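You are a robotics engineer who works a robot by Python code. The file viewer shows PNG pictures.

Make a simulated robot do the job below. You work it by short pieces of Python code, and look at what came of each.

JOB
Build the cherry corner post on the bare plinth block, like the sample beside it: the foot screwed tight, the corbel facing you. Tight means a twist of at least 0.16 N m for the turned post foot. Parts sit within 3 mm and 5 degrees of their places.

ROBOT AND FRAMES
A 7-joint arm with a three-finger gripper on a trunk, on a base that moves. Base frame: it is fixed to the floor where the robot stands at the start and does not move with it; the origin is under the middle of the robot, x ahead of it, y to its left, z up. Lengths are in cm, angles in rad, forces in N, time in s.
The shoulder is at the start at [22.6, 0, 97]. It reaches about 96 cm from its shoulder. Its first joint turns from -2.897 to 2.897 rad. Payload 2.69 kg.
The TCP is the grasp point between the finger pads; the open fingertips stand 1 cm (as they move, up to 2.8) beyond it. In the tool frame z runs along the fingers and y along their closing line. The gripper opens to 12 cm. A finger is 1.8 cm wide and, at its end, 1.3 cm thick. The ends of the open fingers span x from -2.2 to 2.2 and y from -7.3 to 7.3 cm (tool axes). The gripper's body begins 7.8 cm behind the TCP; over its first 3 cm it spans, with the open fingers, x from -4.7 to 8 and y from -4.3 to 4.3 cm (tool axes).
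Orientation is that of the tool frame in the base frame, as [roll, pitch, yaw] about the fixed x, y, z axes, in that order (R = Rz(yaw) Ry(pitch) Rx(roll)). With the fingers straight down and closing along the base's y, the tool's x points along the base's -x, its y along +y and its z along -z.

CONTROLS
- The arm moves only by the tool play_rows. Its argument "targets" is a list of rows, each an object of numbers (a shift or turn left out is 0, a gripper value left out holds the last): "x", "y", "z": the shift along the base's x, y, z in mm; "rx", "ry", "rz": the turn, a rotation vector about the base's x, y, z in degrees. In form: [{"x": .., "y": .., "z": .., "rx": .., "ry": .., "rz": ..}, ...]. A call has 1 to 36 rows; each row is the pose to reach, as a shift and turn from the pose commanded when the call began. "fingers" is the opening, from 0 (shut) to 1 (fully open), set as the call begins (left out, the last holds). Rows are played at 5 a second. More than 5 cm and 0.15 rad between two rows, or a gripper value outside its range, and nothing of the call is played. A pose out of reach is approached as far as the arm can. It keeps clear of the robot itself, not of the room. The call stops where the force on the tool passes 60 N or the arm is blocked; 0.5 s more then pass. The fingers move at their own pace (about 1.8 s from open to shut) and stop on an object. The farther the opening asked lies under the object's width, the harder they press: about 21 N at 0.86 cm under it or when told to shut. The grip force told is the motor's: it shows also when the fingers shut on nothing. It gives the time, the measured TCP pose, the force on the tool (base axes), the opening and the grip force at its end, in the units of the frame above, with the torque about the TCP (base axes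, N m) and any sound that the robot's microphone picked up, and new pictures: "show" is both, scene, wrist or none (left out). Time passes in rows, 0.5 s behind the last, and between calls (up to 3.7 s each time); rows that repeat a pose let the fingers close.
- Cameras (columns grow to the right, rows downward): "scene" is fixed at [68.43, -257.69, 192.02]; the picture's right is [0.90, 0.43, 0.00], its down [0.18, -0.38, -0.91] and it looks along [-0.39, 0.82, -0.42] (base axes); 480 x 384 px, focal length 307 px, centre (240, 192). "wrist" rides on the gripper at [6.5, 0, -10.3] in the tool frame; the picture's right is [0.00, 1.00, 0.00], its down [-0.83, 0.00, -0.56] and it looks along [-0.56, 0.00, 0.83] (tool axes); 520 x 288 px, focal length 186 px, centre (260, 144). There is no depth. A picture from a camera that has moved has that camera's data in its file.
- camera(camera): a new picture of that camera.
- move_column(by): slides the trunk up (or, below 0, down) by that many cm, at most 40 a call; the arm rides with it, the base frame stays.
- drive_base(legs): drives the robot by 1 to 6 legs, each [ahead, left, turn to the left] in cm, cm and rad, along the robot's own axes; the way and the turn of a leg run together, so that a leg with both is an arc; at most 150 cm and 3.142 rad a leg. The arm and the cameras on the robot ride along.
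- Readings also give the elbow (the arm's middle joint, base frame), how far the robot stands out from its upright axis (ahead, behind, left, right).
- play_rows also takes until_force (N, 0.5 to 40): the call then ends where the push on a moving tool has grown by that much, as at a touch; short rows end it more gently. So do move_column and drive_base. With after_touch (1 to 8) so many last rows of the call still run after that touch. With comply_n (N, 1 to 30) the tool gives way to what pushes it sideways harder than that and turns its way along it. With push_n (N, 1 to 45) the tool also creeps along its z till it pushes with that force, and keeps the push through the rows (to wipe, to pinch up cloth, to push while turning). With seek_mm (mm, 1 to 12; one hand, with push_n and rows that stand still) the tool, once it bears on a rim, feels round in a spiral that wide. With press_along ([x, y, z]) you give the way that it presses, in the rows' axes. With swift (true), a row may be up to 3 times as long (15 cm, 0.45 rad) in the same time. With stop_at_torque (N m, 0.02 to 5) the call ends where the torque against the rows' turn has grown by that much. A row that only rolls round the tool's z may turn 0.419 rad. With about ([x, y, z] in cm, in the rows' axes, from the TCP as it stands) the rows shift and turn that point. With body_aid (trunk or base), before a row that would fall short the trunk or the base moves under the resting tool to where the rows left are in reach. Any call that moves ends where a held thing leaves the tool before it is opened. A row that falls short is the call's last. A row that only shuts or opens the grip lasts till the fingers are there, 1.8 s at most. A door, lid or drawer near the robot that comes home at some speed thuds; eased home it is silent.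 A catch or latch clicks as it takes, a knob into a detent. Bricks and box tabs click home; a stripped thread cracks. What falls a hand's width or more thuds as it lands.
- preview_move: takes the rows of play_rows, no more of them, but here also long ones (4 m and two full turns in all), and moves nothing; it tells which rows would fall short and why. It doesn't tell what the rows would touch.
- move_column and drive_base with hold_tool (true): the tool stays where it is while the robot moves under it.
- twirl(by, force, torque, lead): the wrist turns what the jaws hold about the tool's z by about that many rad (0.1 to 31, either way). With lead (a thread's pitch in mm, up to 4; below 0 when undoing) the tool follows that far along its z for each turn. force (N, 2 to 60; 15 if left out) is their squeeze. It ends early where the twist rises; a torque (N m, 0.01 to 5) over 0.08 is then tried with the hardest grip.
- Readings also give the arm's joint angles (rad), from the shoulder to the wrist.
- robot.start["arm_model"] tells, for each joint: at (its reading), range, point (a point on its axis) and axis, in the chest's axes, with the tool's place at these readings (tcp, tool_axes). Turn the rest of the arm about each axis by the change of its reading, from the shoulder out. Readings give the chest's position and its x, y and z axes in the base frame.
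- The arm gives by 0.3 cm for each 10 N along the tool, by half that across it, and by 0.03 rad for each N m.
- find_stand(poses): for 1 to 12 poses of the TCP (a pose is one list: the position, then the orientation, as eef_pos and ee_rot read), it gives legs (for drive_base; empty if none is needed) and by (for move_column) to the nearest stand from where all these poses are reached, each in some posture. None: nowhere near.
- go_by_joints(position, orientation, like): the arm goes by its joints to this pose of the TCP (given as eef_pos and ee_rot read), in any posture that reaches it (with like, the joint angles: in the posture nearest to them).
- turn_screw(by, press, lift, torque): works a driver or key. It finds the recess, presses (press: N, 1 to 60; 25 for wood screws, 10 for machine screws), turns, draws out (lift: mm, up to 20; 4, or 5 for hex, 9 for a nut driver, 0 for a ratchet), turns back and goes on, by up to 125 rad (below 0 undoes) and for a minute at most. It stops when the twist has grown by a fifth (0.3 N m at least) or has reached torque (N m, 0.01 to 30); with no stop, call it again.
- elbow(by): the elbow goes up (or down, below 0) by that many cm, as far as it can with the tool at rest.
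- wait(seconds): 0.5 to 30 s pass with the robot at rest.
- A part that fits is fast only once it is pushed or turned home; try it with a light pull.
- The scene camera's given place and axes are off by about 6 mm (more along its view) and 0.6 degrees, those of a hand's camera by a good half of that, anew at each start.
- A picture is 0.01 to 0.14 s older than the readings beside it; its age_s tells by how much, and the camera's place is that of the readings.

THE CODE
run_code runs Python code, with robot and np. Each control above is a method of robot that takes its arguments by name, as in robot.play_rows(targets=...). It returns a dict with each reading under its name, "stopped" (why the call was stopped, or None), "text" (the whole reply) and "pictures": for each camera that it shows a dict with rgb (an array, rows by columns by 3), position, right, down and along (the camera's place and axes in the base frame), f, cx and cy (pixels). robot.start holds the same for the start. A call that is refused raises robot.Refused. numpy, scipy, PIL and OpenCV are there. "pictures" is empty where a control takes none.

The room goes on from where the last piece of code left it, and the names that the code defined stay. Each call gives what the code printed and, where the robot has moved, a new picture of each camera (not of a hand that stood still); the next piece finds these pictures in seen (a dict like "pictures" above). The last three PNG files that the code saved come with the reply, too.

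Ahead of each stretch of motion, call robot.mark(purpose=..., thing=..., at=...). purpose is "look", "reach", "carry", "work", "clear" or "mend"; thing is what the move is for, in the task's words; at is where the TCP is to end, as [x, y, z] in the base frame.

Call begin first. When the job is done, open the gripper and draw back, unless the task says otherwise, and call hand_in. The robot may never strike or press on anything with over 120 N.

Request:
begin()

```text
The code runs in /workdir/runs/start0.
clock: 0.0
eef_pos: [29.85, -32.71, 102.95]
ee_rot: [-3.141, 0.003, 3.141]
wrist_force: [-0.4, 0.3, -0.8]
ft_torque: [-0.01, 0.02, -0.03]
finger_gap: 12.01
finger_force: 0.1
joint angles: [0.161, 2.026, 0.976, 2.004, 0.883, 1.847, 0.737]
elbow: [53.33, -7.79, 114.49]
trunk travel left (down, up): [-54.7, 6.6]
robot x, y, heading: [0.12, 0.13, 0.002]
stands out: [60.8, 30.6, 30.6, 40.9]
chest position: [12.57, -0.0, 96.96]
chest axes: [[1.0, 0.0, 0.0], [0.0, 1.0, 0.0], [0.0, 0.0, 1.0]]
at 0 s; pictures: scene, wrist
```

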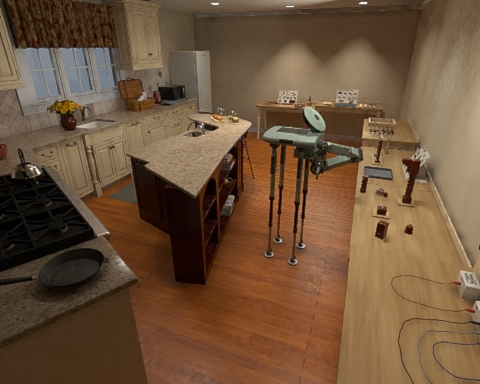

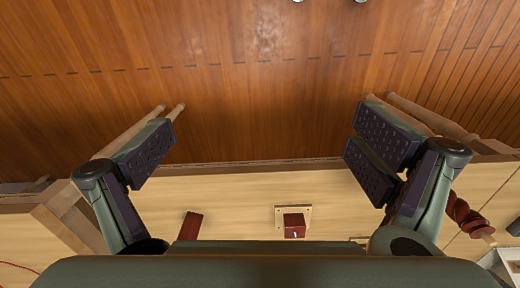

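```python
from PIL import Image
print({k:v for k,v in robot.start.items() if k not in('pictures',)})
for k,p in robot.start['pictures'].items():
    print(k,{a:b for a,b in p.items() if a!='rgb'})
p=robot.start['pictures']['scene']
Image.fromarray(p['rgb']).crop((330,110,450,260)).resize((960,1200),Image.LANCZOS).save('a.png')
p=robot.start['pictures']['wrist']
Image.fromarray(p['rgb']).resize((1560,864),Image.LANCZOS).save('b.png')
```

```text
{'stopped': None, 'text': 'clock: 0.0\neef_pos: [29.85, -32.71, 102.95]\nee_rot: [-3.141, 0.003, 3.141]\nwrist_force: [-0.4, 0.3, -0.8]\nft_torque: [-0.01, 0.02, -0.03]\nfinger_gap: 12.01\nfinger_force: 0.1\njoint angles: [0.161, 2.026, 0.976, 2.004, 0.883, 1.847, 0.737]\nelbow: [53.33, -7.79, 114.49]\ntrunk travel left (down, up): [-54.7, 6.6]\nrobot x, y, heading: [0.12, 0.13, 0.002]\nstands out: [60.8, 30.6, 30.6, 40.9]\nchest position: [12.57, -0.0, 96.96]\nchest axes: [[1.0, 0.0, 0.0], [0.0, 1.0, 0.0], [0.0, 0.0, 1.0]]', 'clock': 0.0, 'eef_pos': [29.85, -32.71, 102.95], 'ee_rot': [-3.141, 0.003, 3.141], 'wrist_force': [-0.4, 0.3, -0.8], 'ft_torque': [-0.01, 0.02, -0.03], 'finger_gap': 12.01, 'finger_force': 0.1, 'joint angles': [0.161, 2.026, 0.976, 2.004, 0.883, 1.847, 0.737], 'elbow': [53.33, -7.79, 114.49], 'trunk travel left (down, up)': [-54.7, 6.6], 'robot x, y, heading': [0.12, 0.13, 0.002], 'stands out': [60.8, 30.6, 30.6, 40.9], 'chest position': [12.57, -0.0, 96.96], 'chest axes': [[1.0, 0.0, 0.0], [0.0, 1.0, 0.0], [0.0, 0.0, 1.0]], 'arm_model': {'at': [0.16005, 2.02633, 0.97564, 2.00364, 0.88279, 1.84638, 0.73723], 'range': [[-2.86234, 2.86234], [-1.15192, 2.16421], [-2.56563, 2.56563], [0.03491, 2.56563], [-2.86234, 2.86234], [-2.00713, 2.00713], [-3.00197, 3.00197]], 'point': [[10.0, 0.0, 10.0], [10.0, 0.0, 0.0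], [19.58, -1.55, 4.75], [40.59, -7.9, 17.61], [34.67, -16.95, 22.91], [17.22, -32.77, 29.58], [17.21, -32.77, 22.58]], 'axis': [[0.0, 0.0, -1.0], [-0.1593, -0.9872, 0.0], [0.8866, -0.1431, 0.4399], [0.2703, -0.6116, -0.7436], [-0.7127, -0.6463, 0.2726], [0.6717, -0.7408, -0.0005], [-0.0006, 0.0001, -1.0]], 'slides': [False, False, False, False, False, False, False], 'tcp': [17.2, -32.77, 6.04], 'tool_axes': [[-1.0, 0.0008, 0.0006], [0.0008, 1.0, 0.0001], [-0.0006, 0.0001, -1.0]]}}
scene {'position': array([  68.43, -257.69,  192.02]), 'right': array([0.9032, 0.4292, 0.    ]), 'down': array([ 0.1824, -0.3838, -0.9052]), 'along': array([-0.3885,  0.8176, -0.425 ]), 'f': 307.3, 'cx': 240.0, 'cy': 192.0, 'age_s': 0.069}
wrist {'position': array([ 23.39, -32.84, 113.34]), 'right': array([-3.9e-03,  1.0e+00,  8.0e-04]), 'down': array([0.8318, 0.0028, 0.5551]), 'along': array([ 0.5551,  0.0028, -0.8318]), 'f': 186.2, 'cx': 260.0, 'cy': 144.0, 'age_s': 0.035}
at 0 s; pictures: a.png, b.png
```

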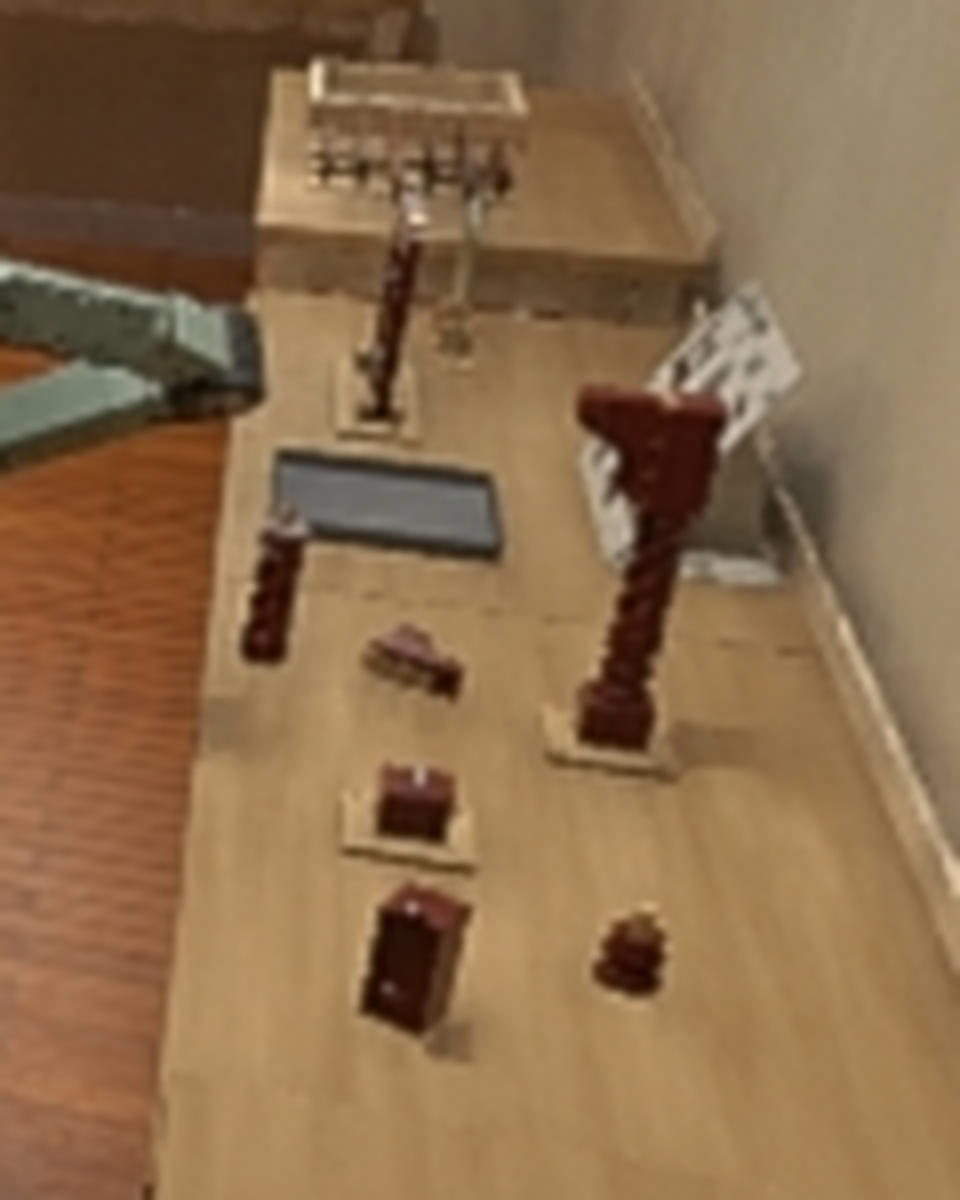

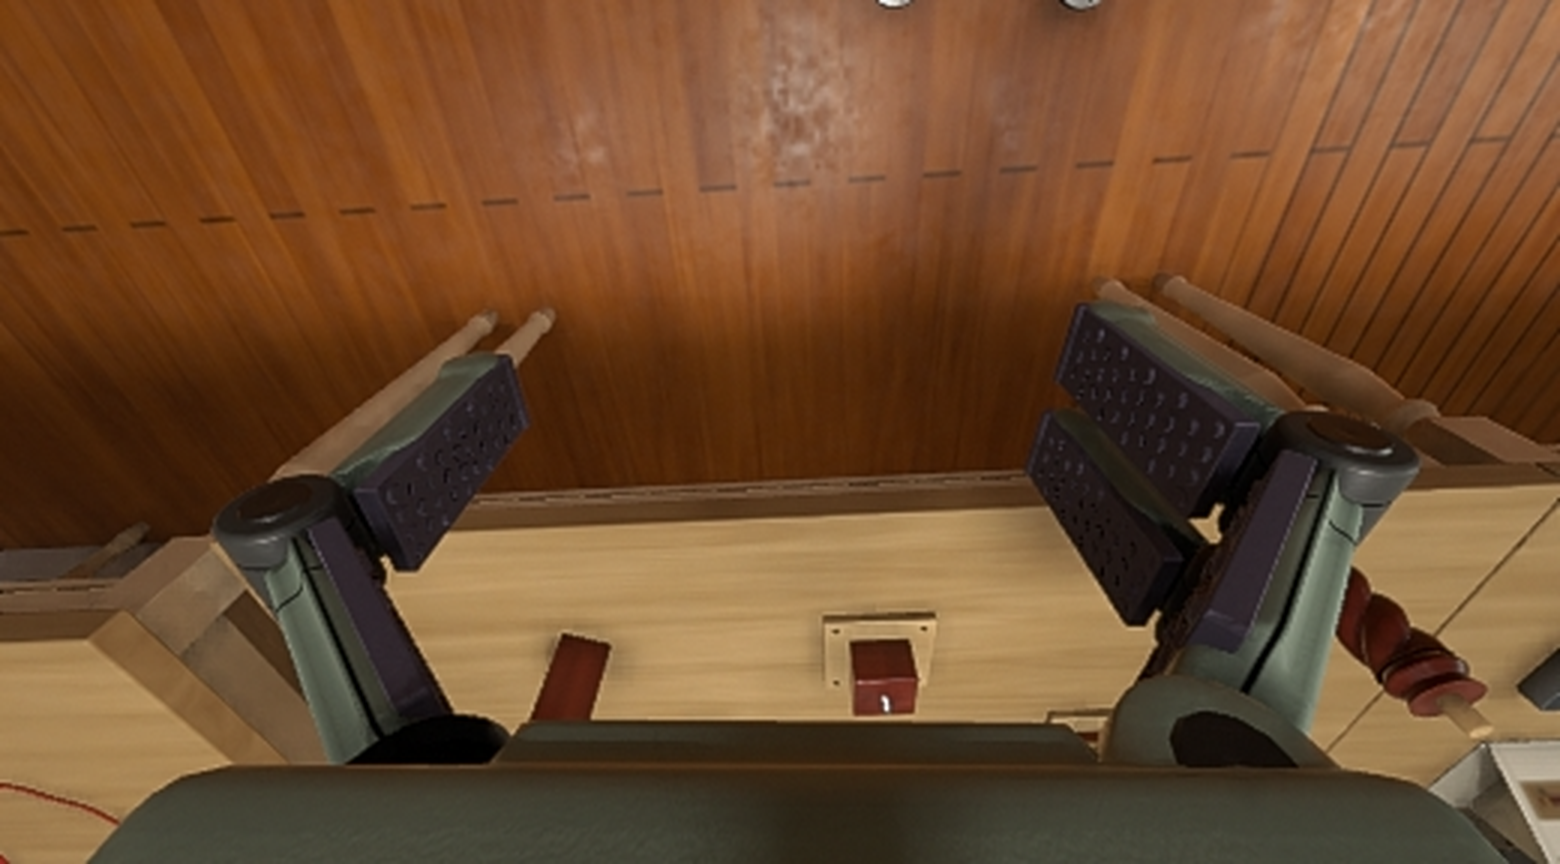

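```python
from scipy.spatial.transform import Rotation as Rot
import cv2
def ray(p,u,v):
    d=np.array(p['along'])+np.array(p['right'])*(u-p['cx'])/p['f']+np.array(p['down'])*(v-p['cy'])/p['f']
    return np.array(p['position'],float),d/np.linalg.norm(d)
def onz(p,u,v,z):
    o,d=ray(p,u,v); return o+d*(z-o[2])/d[2]
def tri(*obs):
    A=np.zeros((3,3));b=np.zeros(3);rs=[]
    for p,u,v in obs:
        o,d=ray(p,u,v);M=np.eye(3)-np.outer(d,d);A+=M;b+=M@o;rs.append((o,M))
    x=np.linalg.solve(A,b)
    return x,[round(float(np.linalg.norm(M@(x-o))),2) for o,M in rs]
def proj(p,X):
    d=np.array(X,float)-p['position']; z=d@p['along']
    return np.stack([p['cx']+p['f']*(d@p['right'])/z,p['cy']+p['f']*(d@p['down'])/z],-1)
def avg(cam,n=8):
    ps=[robot.camera(camera=cam)['pictures'][cam] for i in range(n)]
    p=dict(ps[-1]); p['rgb']=np.mean([q['rgb'].astype(float) for q in ps],0)
    return p
def crop(p,box,s,name,gam=1.0):
    a=np.clip(255*(np.asarray(p['rgb'],float)/255)**gam,0,255).astype(np.uint8)
    im=Image.fromarray(a).crop(box); im.resize((im.width*s,im.height*s),Image.BICUBIC).save(name)
np.set_printoptions(precision=2,suppress=True)
S0=avg('scene');W0=avg('wrist')
print(tri((S0,382.2,207),(W0,295,236)))
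print(tri((S0,366,173.5),(W0,494,243)))
crop(S0,(355,150,435,250),12,'a.png',0.7)
crop(W0,(160,180,520,260),4,'b.png',0.7)
print(robot.camera(camera='scene')['text'])
```

```text
(array([ 77.63, -22.15,  81.61]), [0.38, 0.38])
(array([60.64, 14.44, 93.05]), [0.19, 0.19])
taken
at 0 s; pictures: a.png, b.png
```

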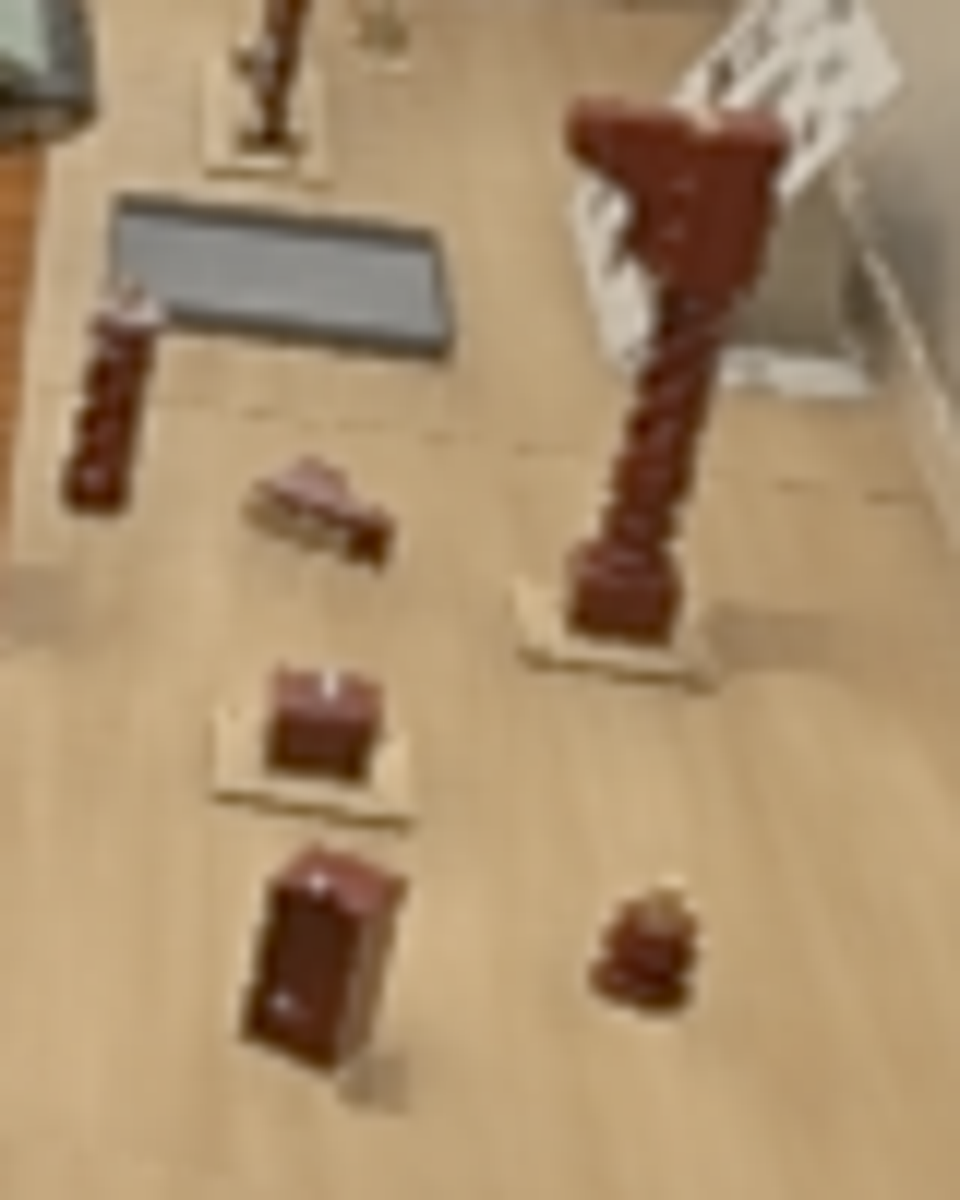

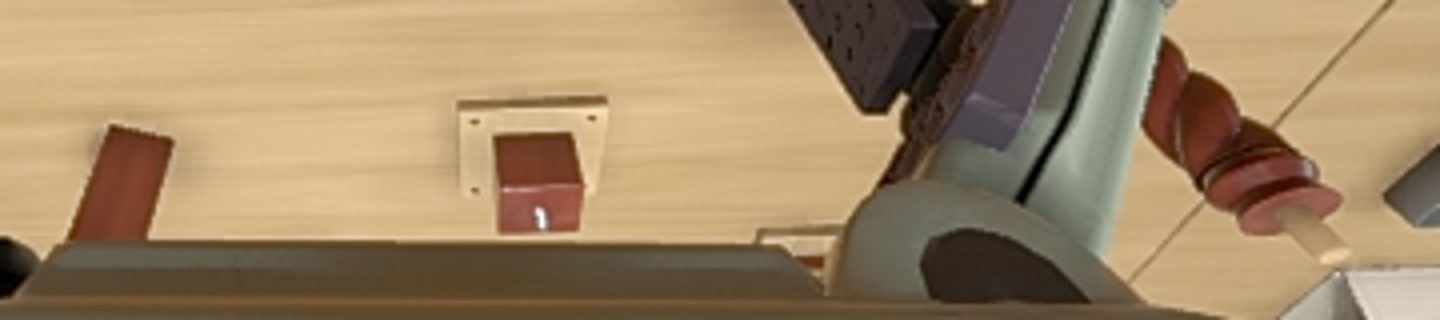

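```python
def s(u,v): return 355+u/12-.5,150+v/12-.5
def w(u,v): return 160+u/4-.5,180+v/4-.5
print(tri((S0,*s(213,800)),(W0,*w(458,100))))
print(tri((S0,*s(243,1040)),(W0,*w(110,125))))
print(tri((S0,*s(330,675)),(W0,*w(542,228))))
for z in (74,75,76):
  print(z)
  for n,uv in dict(foot=(642,985),block=(312,1035),shaft=(95,500),corbel=(320,520),sample=(615,640),plinth=(315,770),card=(750,380),edge1=(0,600),edge2=(45,200)).items():
    print(n,onz(S0,*s(*uv),z))
for z in range(75,125,5): print(z,(proj(S0,[96,8,z])+.5-[355,150])*12)
```

```text
(array([ 71.9 , -28.22,  74.96]), [0.07, 0.07])
(array([ 75.6 , -56.58,  74.62]), [0.04, 0.04])
(array([ 77.19, -22.18,  82.34]), [0.09, 0.09])
74
foot [ 96.49 -39.17  74.  ]
block [ 79.17 -53.3   74.  ]
shaft [60.28 18.72 74.  ]
corbel [75.86 22.2  74.  ]
sample [95.58  9.8  74.  ]
plinth [ 77.62 -19.36  74.  ]
card [106.05  66.07  74.  ]
edge1 [55.89 -2.12 74.  ]
edge2 [49.39 85.65 74.  ]
75
foot [ 96.25 -41.02  75.  ]
block [ 79.08 -55.04  75.  ]
shaft [60.34 16.38 75.  ]
corbel [75.8  19.83 75.  ]
sample [95.35  7.53 75.  ]
plinth [ 77.54 -21.38  75.  ]
card [105.73  63.33  75.  ]
edge1 [55.99 -4.29 75.  ]
edge2 [49.55 82.74 75.  ]
76
foot [ 96.02 -42.87  76.  ]
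block [ 78.99 -56.77  76.  ]
shaft [60.41 14.03 76.  ]
corbel [75.73 17.46 76.  ]
sample [95.12  5.26 76.  ]
plinth [ 77.46 -23.4   76.  ]
card [105.41  60.58  76.  ]
edge1 [56.1  -6.46 76.  ]
edge2 [49.72 79.83 76.  ]
75 [625.36 639.28]
80 [642.08 574.68]
85 [659.08 509.  ]
90 [676.37 442.19]
95 [693.96 374.25]
100 [711.85 305.12]
105 [730.05 234.79]
110 [748.58 163.22]
115 [767.43  90.38]
120 [786.62  16.24]
at 0 s; pictures: none, as the robot has not moved
```

```python
AM=robot.start['arm_model']
def fk(q):
    T=np.eye(4);pts=[]
    for i in range(7):
        a=np.array(AM['axis'][i]);a/=np.linalg.norm(a);p=np.array(AM['point'][i])
        pts.append(T[:3,:3]@p+T[:3,3])
        R=Rot.from_rotvec(a*(q[i]-AM['at'][i])).as_matrix()
        M=np.eye(4);M[:3,:3]=R;M[:3,3]=p-R@p
        T=T@M
    return T[:3,:3]@np.array(AM['tcp'])+T[:3,3],T[:3,:3]@np.array(AM['tool_axes']).T,pts
dn=[np.pi,0,np.pi]
print(robot.find_stand(poses=[[96,-41,78]+dn,[77.5,-22,85]+dn,[60.5,15,88]+dn,[79,-55,84]+dn,[77.5,-22,116]+dn,[76,20,77]+dn]))
for u,v in[(150,177),(330,170.5),(10,214)]: print(onz(W0,u,v,75))
for u,v in[(340,380),(348,270),(357,180)]: print(onz(S0,u,v,75))
crop(S0,(250,90,480,290),5,'a.png',0.8)
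```

```text
{'stopped': None, 'text': 'legs: None\nby: None', 'legs': None, 'by': None, 'pictures': {}}
[ 60.21 -63.53  75.  ]
[ 57.63 -13.52  75.  ]
[  77.02 -115.07   75.  ]
[  70.46 -171.31   75.  ]
[  64.   -102.02   75.  ]
[52.89 41.43 75.  ]
at 0 s; pictures: scene, wrist, a.png
```

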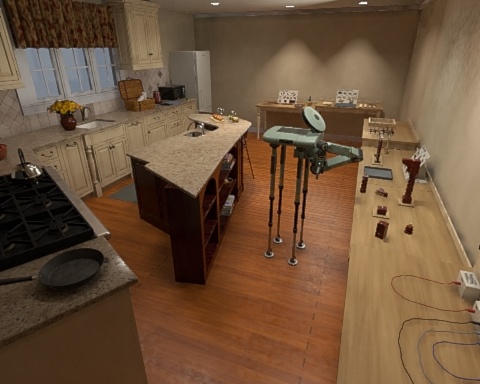

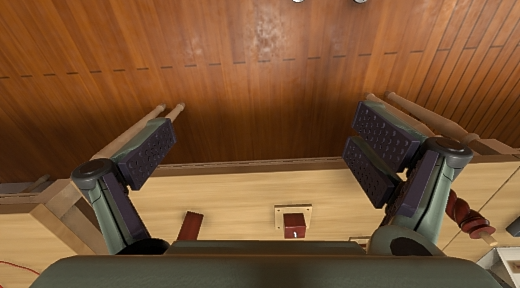

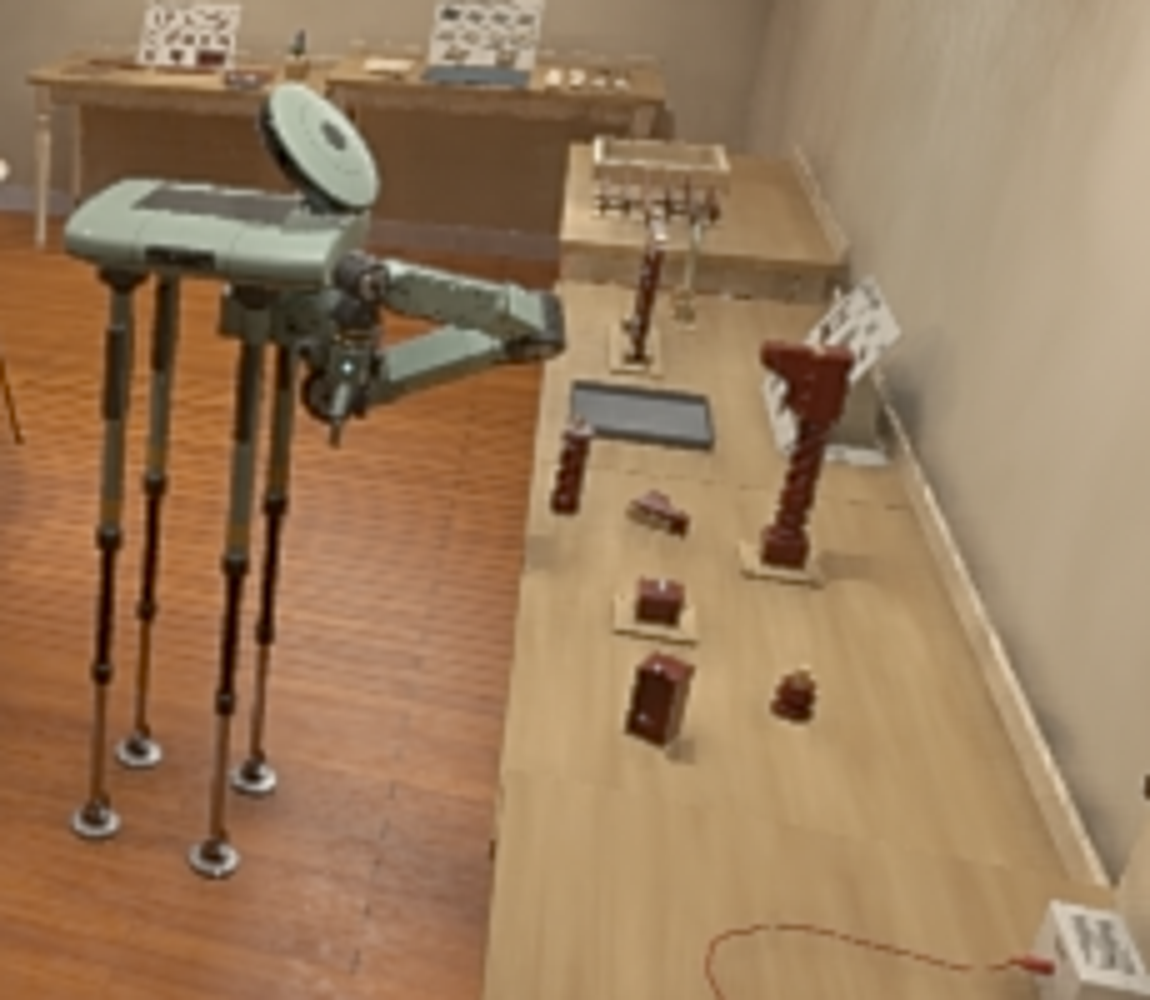

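```python
from scipy.optimize import least_squares
lo=np.array(AM['range'])[:,0];hi=np.array(AM['range'])[:,1]
RD=Rot.from_euler('xyz',dn).as_matrix()
def Rz(d): return Rot.from_euler('z',d,degrees=True).as_matrix()
def Ry(d): return Rot.from_euler('y',d,degrees=True).as_matrix()
def Rx(d): return Rot.from_euler('x',d,degrees=True).as_matrix()
def ik(P,R,chest,q0=None,head=0,n=6):
    Pc=Rz(head).T@(np.array(P,float)-chest);Rc=Rz(head).T@R;best=None
    rng=np.random.default_rng(0)
    for k in range(n):
        qs=np.array(q0 if q0 is not None else AM['at']) if k==0 else rng.uniform(lo+.2,hi-.2)
        def f(q):
            p,r,_=fk(q);m=np.minimum(q-lo,hi-q)
            return np.r_[p-Pc,30*Rot.from_matrix(r@Rc.T).as_rotvec(),0.3*np.exp(-4*m)]
        r=least_squares(f,np.clip(qs,lo+.01,hi-.01),bounds=(lo,hi),max_nfev=40)
        e=np.linalg.norm(r.fun[:6]);m=np.min(np.minimum(r.x-lo,hi-r.x))
        if best is None or r.cost<best[0]: best=(r.cost,e,m,r.x)
    return best[1:]
for P in [[96,-41,78],[77.5,-22,85],[60.5,15,88],[79,-55,84],[77.5,-22,102],[77.5,-22,110],[77.5,-22,116],[76,20,77]]:
    print(P,robot.find_stand(poses=[P+dn])['text'].replace('\n',' '),ik(P,RD,np.array([30,-20,102]),n=2))
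```

```text
[96, -41, 78] legs: [[22.5, -15.0, 0.0]] by: 0.0 (np.float64(0.0006948258898798873), np.float64(0.5190444455904519), array([ 1.05,  1.64, -1.67,  1.39,  1.66, -1.49,  0.33]))
[77.5, -22, 85] legs: [[7.5, 0.0, 0.0]] by: 0.0 (np.float64(0.0009344503780176433), np.float64(0.33892896571734354), array([ 1.18,  1.72, -1.45,  2.23,  1.76, -1.57,  1.05]))
[60.5, 15, 88] legs: [] by: 0.0 (np.float64(1.5872609082595657), np.float64(4.440892098500626e-16), array([-2.  ,  1.39,  1.18,  2.13,  1.53,  2.01,  3.  ]))
[79, -55, 84] legs: [[15.0, -15.0, 0.0]] by: 0.0 (np.float64(0.0004235381162080589), np.float64(0.44421957603246875), array([-0.13,  1.72,  1.56,  1.71,  1.42,  1.56,  1.56]))
[77.5, -22, 102] legs: [[7.5, -7.5, 0.0]] by: 0.0 (np.float64(0.0024888465381840683), np.float64(0.22440340176177687), array([-1.07,  1.93,  1.12,  2.02,  1.04,  1.78,  2.05]))
[77.5, -22, 110] legs: [[15.0, -7.5, 0.0]] by: 0.0 (np.float64(0.006567766923064563), np.float64(0.11166603245146534), array([-1.05,  2.04,  1.03,  1.85,  0.93,  1.9 ,  2.1 ]))
[77.5, -22, 116] legs: None by: None (np.float64(0.014167705021494862), np.float64(0.019997771264032238), array([-1.02,  2.13,  0.98,  1.69,  0.88,  1.99,  2.14]))
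[76, 20, 77] legs: [] by: 0.0 (np.float64(0.23172243658374034), np.float64(4.440892098500626e-16), array([ 1.58, -1.09, -2.02,  1.65,  2.06,  2.01, -3.  ]))
at 0 s; pictures: scene, wrist
```

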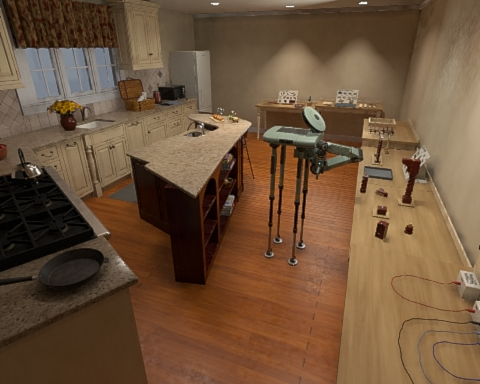

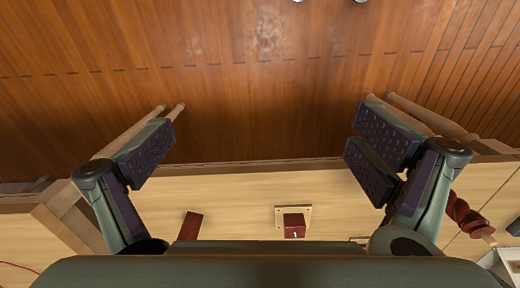

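```python
robot.mark(purpose="reach",thing="turned post foot",at=[47,-51,103])
r=robot.drive_base(legs=[[17,-18,0]]);print(r['text'])
W1=avg('wrist',4)
crop(W1,(0,0,520,288),3,'a.png',0.8)
```

```text
clock: 2.2
eef_pos: [46.61, -51.28, 103.04]
ee_rot: [-3.141, 0.003, 3.139]
wrist_force: [-0.6, 0.7, 0.2]
ft_torque: [0.0, -0.02, 0.0]
finger_gap: 12.01
finger_force: 0.1
joint angles: [0.161, 2.026, 0.976, 2.004, 0.883, 1.847, 0.737]
elbow: [70.41, -26.56, 114.86]
trunk travel left (down, up): [-54.7, 6.6]
robot x, y, heading: [16.93, -18.08, -0.004]
stands out: [60.7, 30.6, 30.6, 40.9]
chest position: [29.49, -18.56, 96.96]
chest axes: [[1.0, -0.0013, 0.0004], [0.0013, 1.0, -0.0001], [-0.0004, 0.0001, 1.0]]
at 2 s; pictures: scene, wrist, a.png
```

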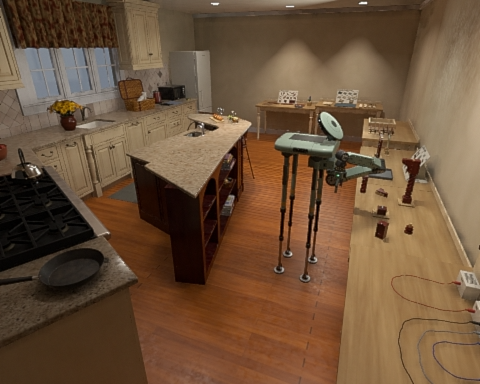

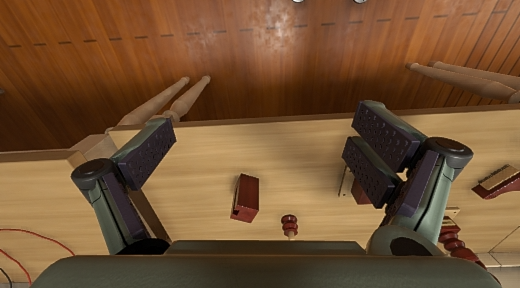

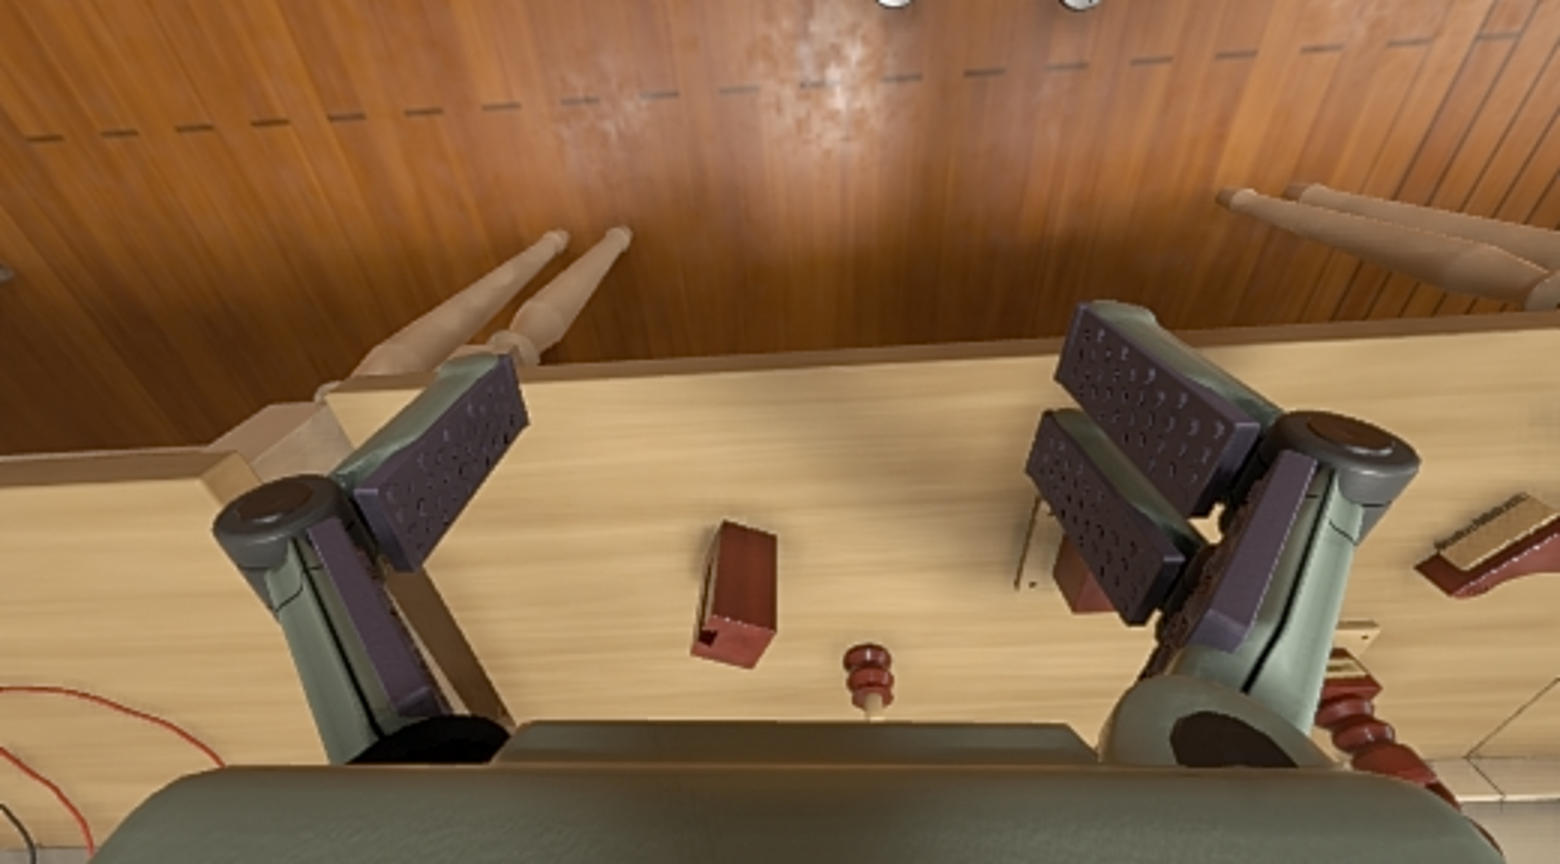

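```python
crop(W1,(440,150,520,288),8,'a.png',0.7)
crop(W1,(215,160,315,245),10,'b.png',0.7)
print(tri((S0,*s(642,985)),(W1,289,220)))
print(tri((S0,*s(668,885)),(W1,291.2,239)))
```

```text
(array([ 96.26, -41.44,  75.38]), [0.15, 0.15])
(array([ 96.13, -41.6 ,  82.11]), [0.03, 0.03])
at 2 s; pictures: a.png, b.png
```

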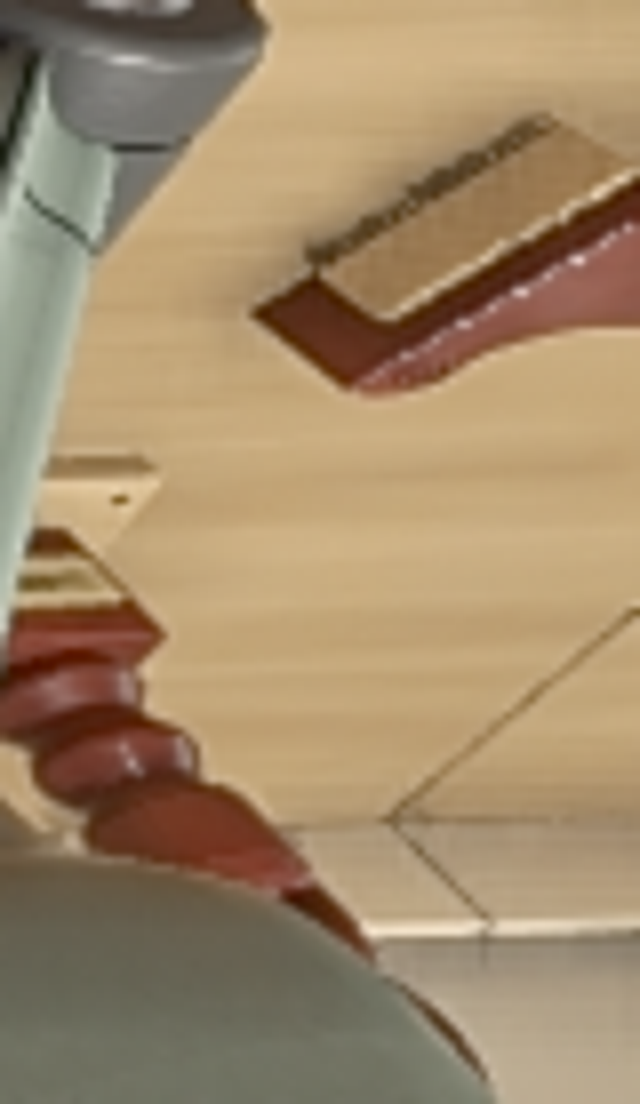

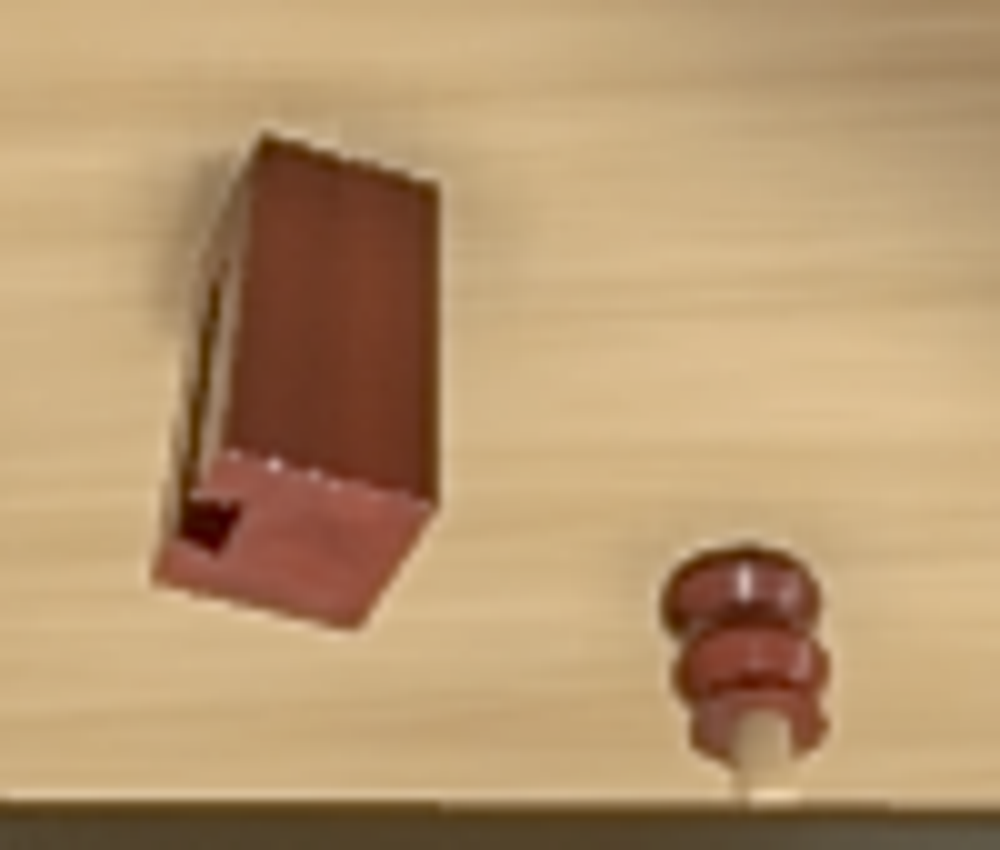

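```python
LOG=[]
class St: pass
st=St()
def upd(r):
    st.r=r; st.p=np.array(r['eef_pos'],float); st.R=Rot.from_euler('xyz',r['ee_rot']).as_matrix(); st.q=np.array(r['joint angles']); LOG.append(r)
def sync(): st.cp=st.p.copy(); st.cR=st.R.copy()
upd(r);sync()
def row(P,R):
    d=(np.array(P)-st.cp)*10; v=Rot.from_matrix(R@st.cR.T).as_rotvec(degrees=True)
    return dict(x=float(d[0]),y=float(d[1]),z=float(d[2]),rx=float(v[0]),ry=float(v[1]),rz=float(v[2]))
def path(wps,v=4.0,wv=0.13,nmin=2,smooth=0.12):
    # waypoints [(P,R)], eased at both ends, corners rounded
    Ps=[st.cp]+[np.array(a,float) for a,b in wps];Rs=[st.cR]+[b for a,b in wps]
    L=[max(np.linalg.norm(Ps[i+1]-Ps[i])/v,Rot.from_matrix(Rs[i+1]@Rs[i].T).magnitude()/wv,1e-3) for i in range(len(wps))]
    c=np.r_[0,np.cumsum(L)];T=c[-1]
    from scipy.spatial.transform import Slerp
    sl=Slerp(c,Rot.from_matrix(np.array(Rs)))
    n=max(nmin,int(np.ceil(T)))
    while True:
        k=np.arange(n);sp=np.minimum(1,np.minimum(k+.7,n-k-.3)/2.5)
        if sp.sum()>=T:break
        n+=1
    ss=np.clip(np.cumsum(sp)/sp.sum()*T,0,T);out=[];Pa=np.array(Ps)
    for s_ in ss:
        h=min(smooth*T,1.0,s_,T-s_);u=np.linspace(s_-h,s_+h,9)
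        out.append((np.array([np.interp(u,c,Pa[:,j]).mean() for j in range(3)]),sl(s_).as_matrix()))
    return out
def brief(r):
    print('\n'.join(l for l in r['text'].split('\n') if not l.startswith(('stands','chest axes','robot x','trunk'))))
def play(ps,fingers=None,quiet=False,**kw):
    rows=[row(*a) for a in ps]
    if fingers is not None: kw['fingers']=fingers
    r=robot.play_rows(targets=rows,**kw);upd(r)
    if r['stopped'] or any(k in kw for k in('push_n','comply_n')): sync()
    else: st.cp=np.array(ps[-1][0],float);st.cR=ps[-1][1].copy()
    if not quiet: brief(r)
    if r['stopped']: print('STOPPED',r['stopped'])
    return r
def prev(ps): print(robot.preview_move(targets=[row(*a) for a in ps])['text'])
V={}
def snap(name,n=6):
    p=avg('wrist',n);p['tp']=st.p.copy();p['tR']=st.R.copy();p['q']=st.q.copy();p['cp']=st.cp.copy();p['cR']=st.cR.copy();p['r']=st.r;V[name]=p;return p
ps=path([([70,-33,99],RD)]);prev(ps)
robot.mark(purpose="reach",thing="turned post foot",at=[96.2,-41.5,78])
play(ps)
W2=snap('w2');crop(W2,(0,0,520,288),3,'a.png',0.8)
```

```text
every row is in reach
clock: 4.5
eef_pos: [70.01, -33.15, 99.14]
ee_rot: [-3.139, -0.002, 3.14]
wrist_force: [0.0, -0.6, -0.1]
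ft_torque: [-0.02, 0.0, 0.02]
finger_gap: 12.01
finger_force: 0.0
joint angles: [-0.693, 1.885, 0.99, 2.082, 0.984, 1.878, 1.564]
elbow: [67.16, 0.75, 110.06]
joints allow a turn about the tool's z of: [1.396, -4.712]
chest position: [29.53, -18.5, 97.05]
at 4 s; pictures: scene, wrist, a.png
```

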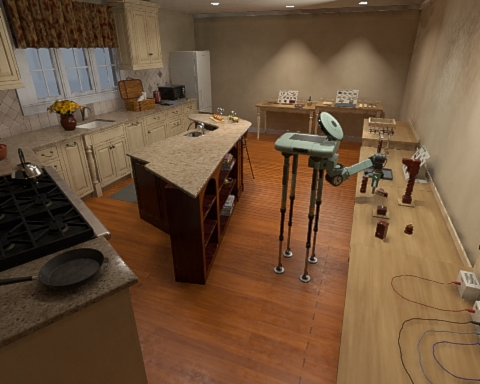

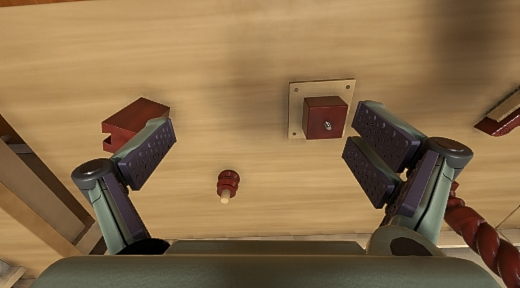

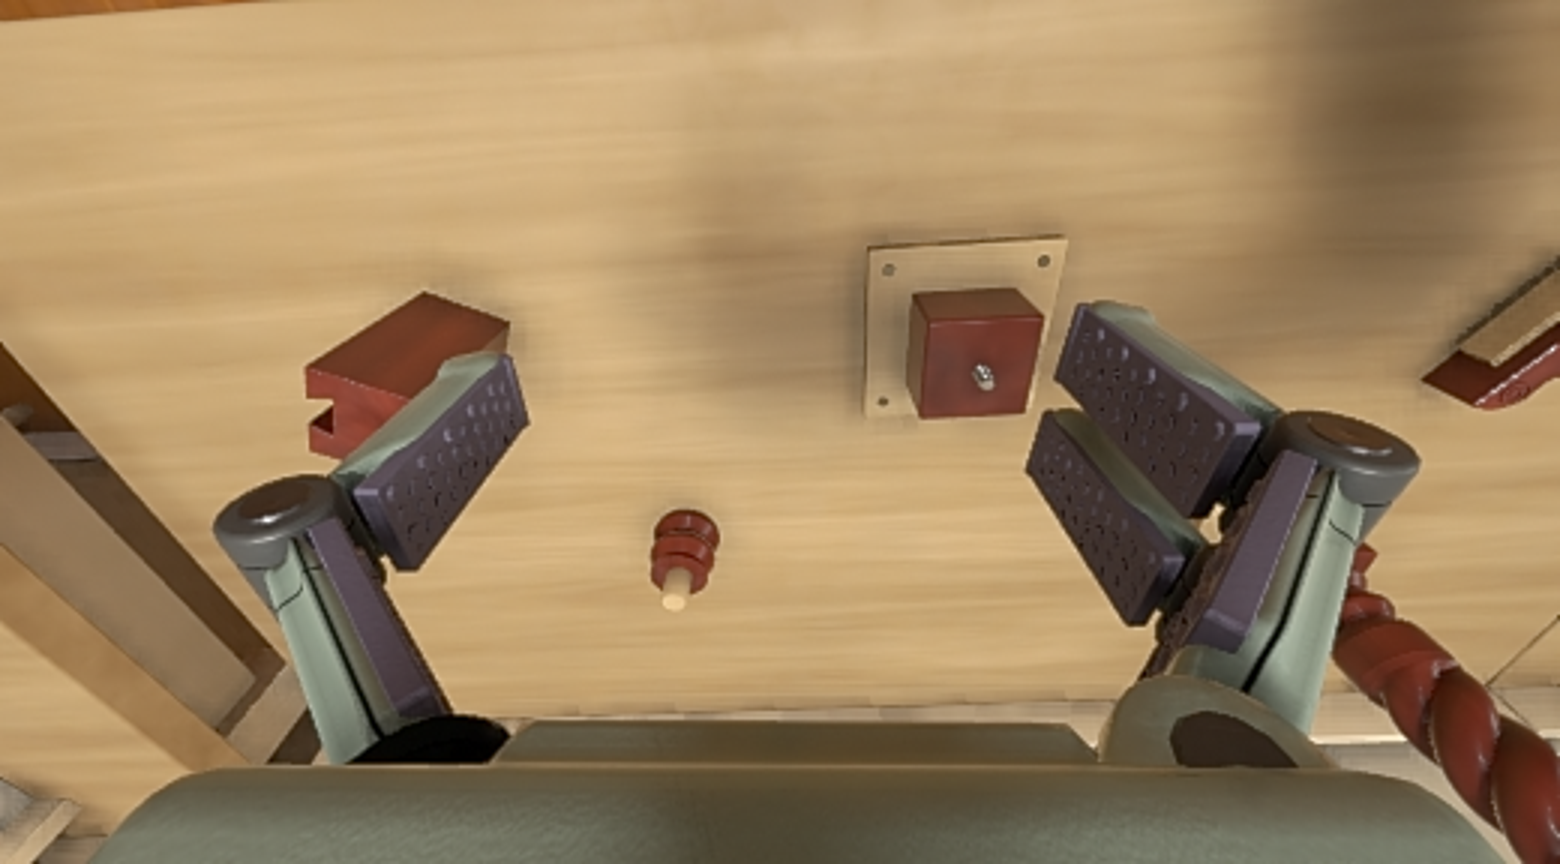

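```python
def fkw(r):
    p,R,_=fk(r['joint angles']);C=np.array(r['chest axes']).T
    return np.array(r['chest position'])+C@p,C@R
for r_ in [robot.start]+LOG:
    p,R=fkw(r_);print(p,Rot.from_matrix(R@RD.T).as_rotvec(degrees=True),r_['eef_pos'],Rot.from_matrix(Rot.from_euler('xyz',r_['ee_rot']).as_matrix()@RD.T).as_rotvec(degrees=True),r_['chest axes'])
for p in (W2,):
    print(p['tR'].T@(p['position']-p['tp']),[(p['tR'].T@p[k]).round(4).tolist() for k in('right','down','along')])
crop(W2,(280,70,365,150),12,'a.png',0.7)
crop(W2,(205,160,255,210),18,'b.png',0.7)
```

```text
[ 29.76 -32.76 102.98] [ 0.05  0.   -0.09] [29.85, -32.71, 102.95] [-0.03 -0.17 -0.03] [[1.0, 0.0, 0.0], [0.0, 1.0, 0.0], [0.0, 0.0, 1.0]]
[ 46.63 -51.35 102.99] [ 0.04 -0.02 -0.16] [46.61, -51.28, 103.04] [-0.03 -0.17 -0.15] [[1.0, -0.0013, 0.0004], [0.0013, 1.0, -0.0001], [-0.0004, 0.0001, 1.0]]
[ 69.93 -33.09  99.27] [-0.09  0.18 -0.1 ] [70.01, -33.15, 99.14] [-0.15  0.11 -0.09] [[1.0, -0.0013, 0.0], [0.0013, 1.0, -0.0001], [0.0, 0.0001, 1.0]]
[  6.53  -0.04 -10.38] [[0.0019, 1.0, 0.0008], [-0.8317, 0.002, -0.5553], [-0.5554, 0.0004, 0.8317]]
at 4 s; pictures: a.png, b.png
```

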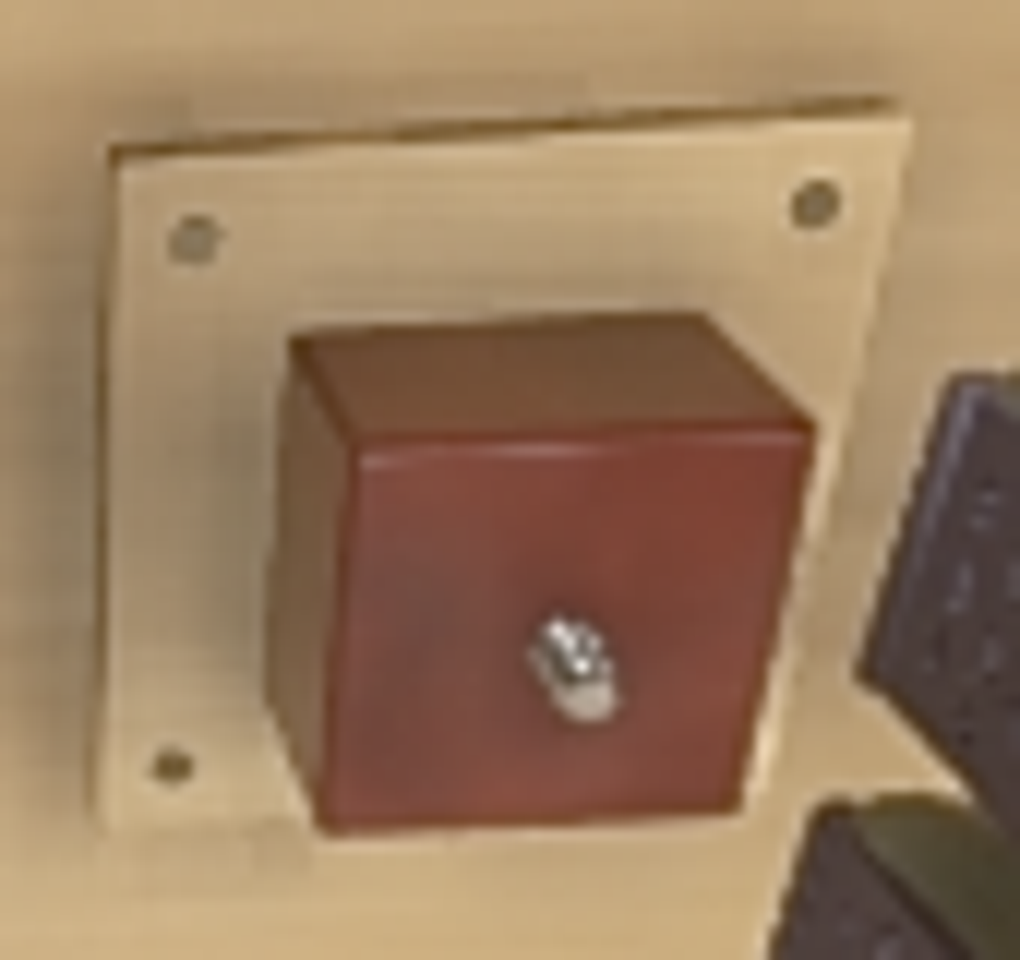

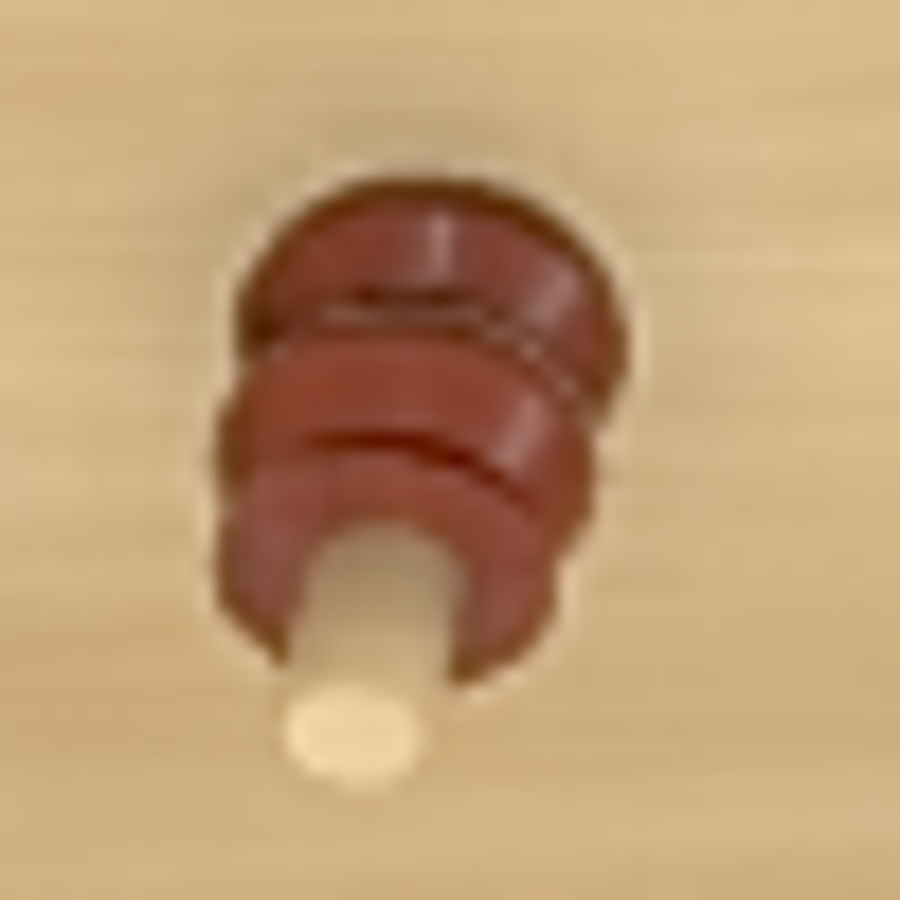

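```python
def cc(x0,y0,sc): return lambda u,v:(x0+u/sc,y0+v/sc)
s=cc(355,150,12);w=cc(160,180,4);a2=cc(280,70,12);f2=cc(205,160,18);b1=cc(215,160,10)
print('stud top',tri((S0,*s(330,675)),(W0,*w(542,226)),(W2,*a2(592,700))))
for n,x,y in[('c1',(497,188),(357,447)),('c2',(584,184),(817,427)),('c3',(579,230),(741,811)),('c4',(498,233),(322,836)),('s1',(474,122),(194,239)),('s2',(591,118),(815,203)),('s3',(475,190),(172,765))]:
    print(n,tri((W0,*w(*x)),(W2,*a2(*y))),onz(W2,*a2(*y),81 if n[0]=='c' else 76))
print('foot top',tri((S0,*s(668,885)),(W2,*f2(353,737))))
print('foot top',tri((W1,*b1(772,805)),(W2,*f2(353,737))))
print('foot shoulder',tri((W1,*b1(760,725)),(W2,*f2(387,570))))
for z in np.arange(75,84,1.): print(z,(proj(W2,[96.2,-41.5,z])-[205,160])*18)
```

```text
stud top (array([ 78.  , -21.84,  82.03]), [0.49, 0.06, 0.54])
c1 (array([ 75.46, -25.16,  80.51]), [0.13, 0.13]) [ 75.28 -25.16  81.  ]
c2 (array([ 75.28, -18.67,  80.25]), [0.02, 0.02]) [ 74.98 -19.01  81.  ]
c3 (array([ 81.47, -18.22,  80.3 ]), [0.01, 0.01]) [ 81.05 -18.56  81.  ]
c4 (array([ 81.92, -24.63,  80.32]), [0.07, 0.07]) [ 81.51 -24.76  81.  ]
s1 (array([ 74.13, -26.66,  75.61]), [0.03, 0.03]) [ 74.01 -26.71  76.  ]
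s2 (array([ 73.55, -17.38,  75.66]), [0.04, 0.04]) [ 73.46 -17.49  76.  ]
s3 (array([ 83.42, -26.04,  75.63]), [0.02, 0.02]) [ 83.21 -26.1   76.  ]
foot top (array([ 96.75, -41.19,  81.85]), [0.34, 0.34])
foot top (array([ 97.12, -41.15,  82.02]), [0.05, 0.05])
foot shoulder (array([ 97.07, -41.15,  79.41]), [0.08, 0.08])
75.0 [400.78 290.99]
76.0 [389.87 341.75]
77.0 [378.57 394.38]
78.0 [366.84 448.98]
79.0 [354.66 505.68]
80.0 [342.01 564.58]
81.0 [328.86 625.83]
82.0 [315.17 689.56]
83.0 [300.91 755.93]
at 4 s; pictures: none, as the robot has not moved
```

```python
ps=path([([93,-44,91],Rz(75)@RD)]);prev(ps)
play(ps,fingers=0.68)
W3=snap('w3');crop(W3,(0,0,520,288),3,'a.png',0.8)
```

```text
every row is in reach
clock: 7.5
eef_pos: [92.98, -44.33, 90.92]
ee_rot: [3.142, -0.002, -1.834]
wrist_force: [-0.1, 0.2, -0.4]
ft_torque: [0.04, 0.01, 0.02]
finger_gap: 8.22
finger_force: 0.1
joint angles: [-0.229, 1.922, 1.559, 1.288, 1.236, 1.677, 0.75]
elbow: [73.23, -14.16, 109.58]
joints allow a turn about the tool's z of: [2.269, -3.84]
chest position: [29.53, -18.51, 97.05]
at 7 s; pictures: scene, wrist, a.png
```

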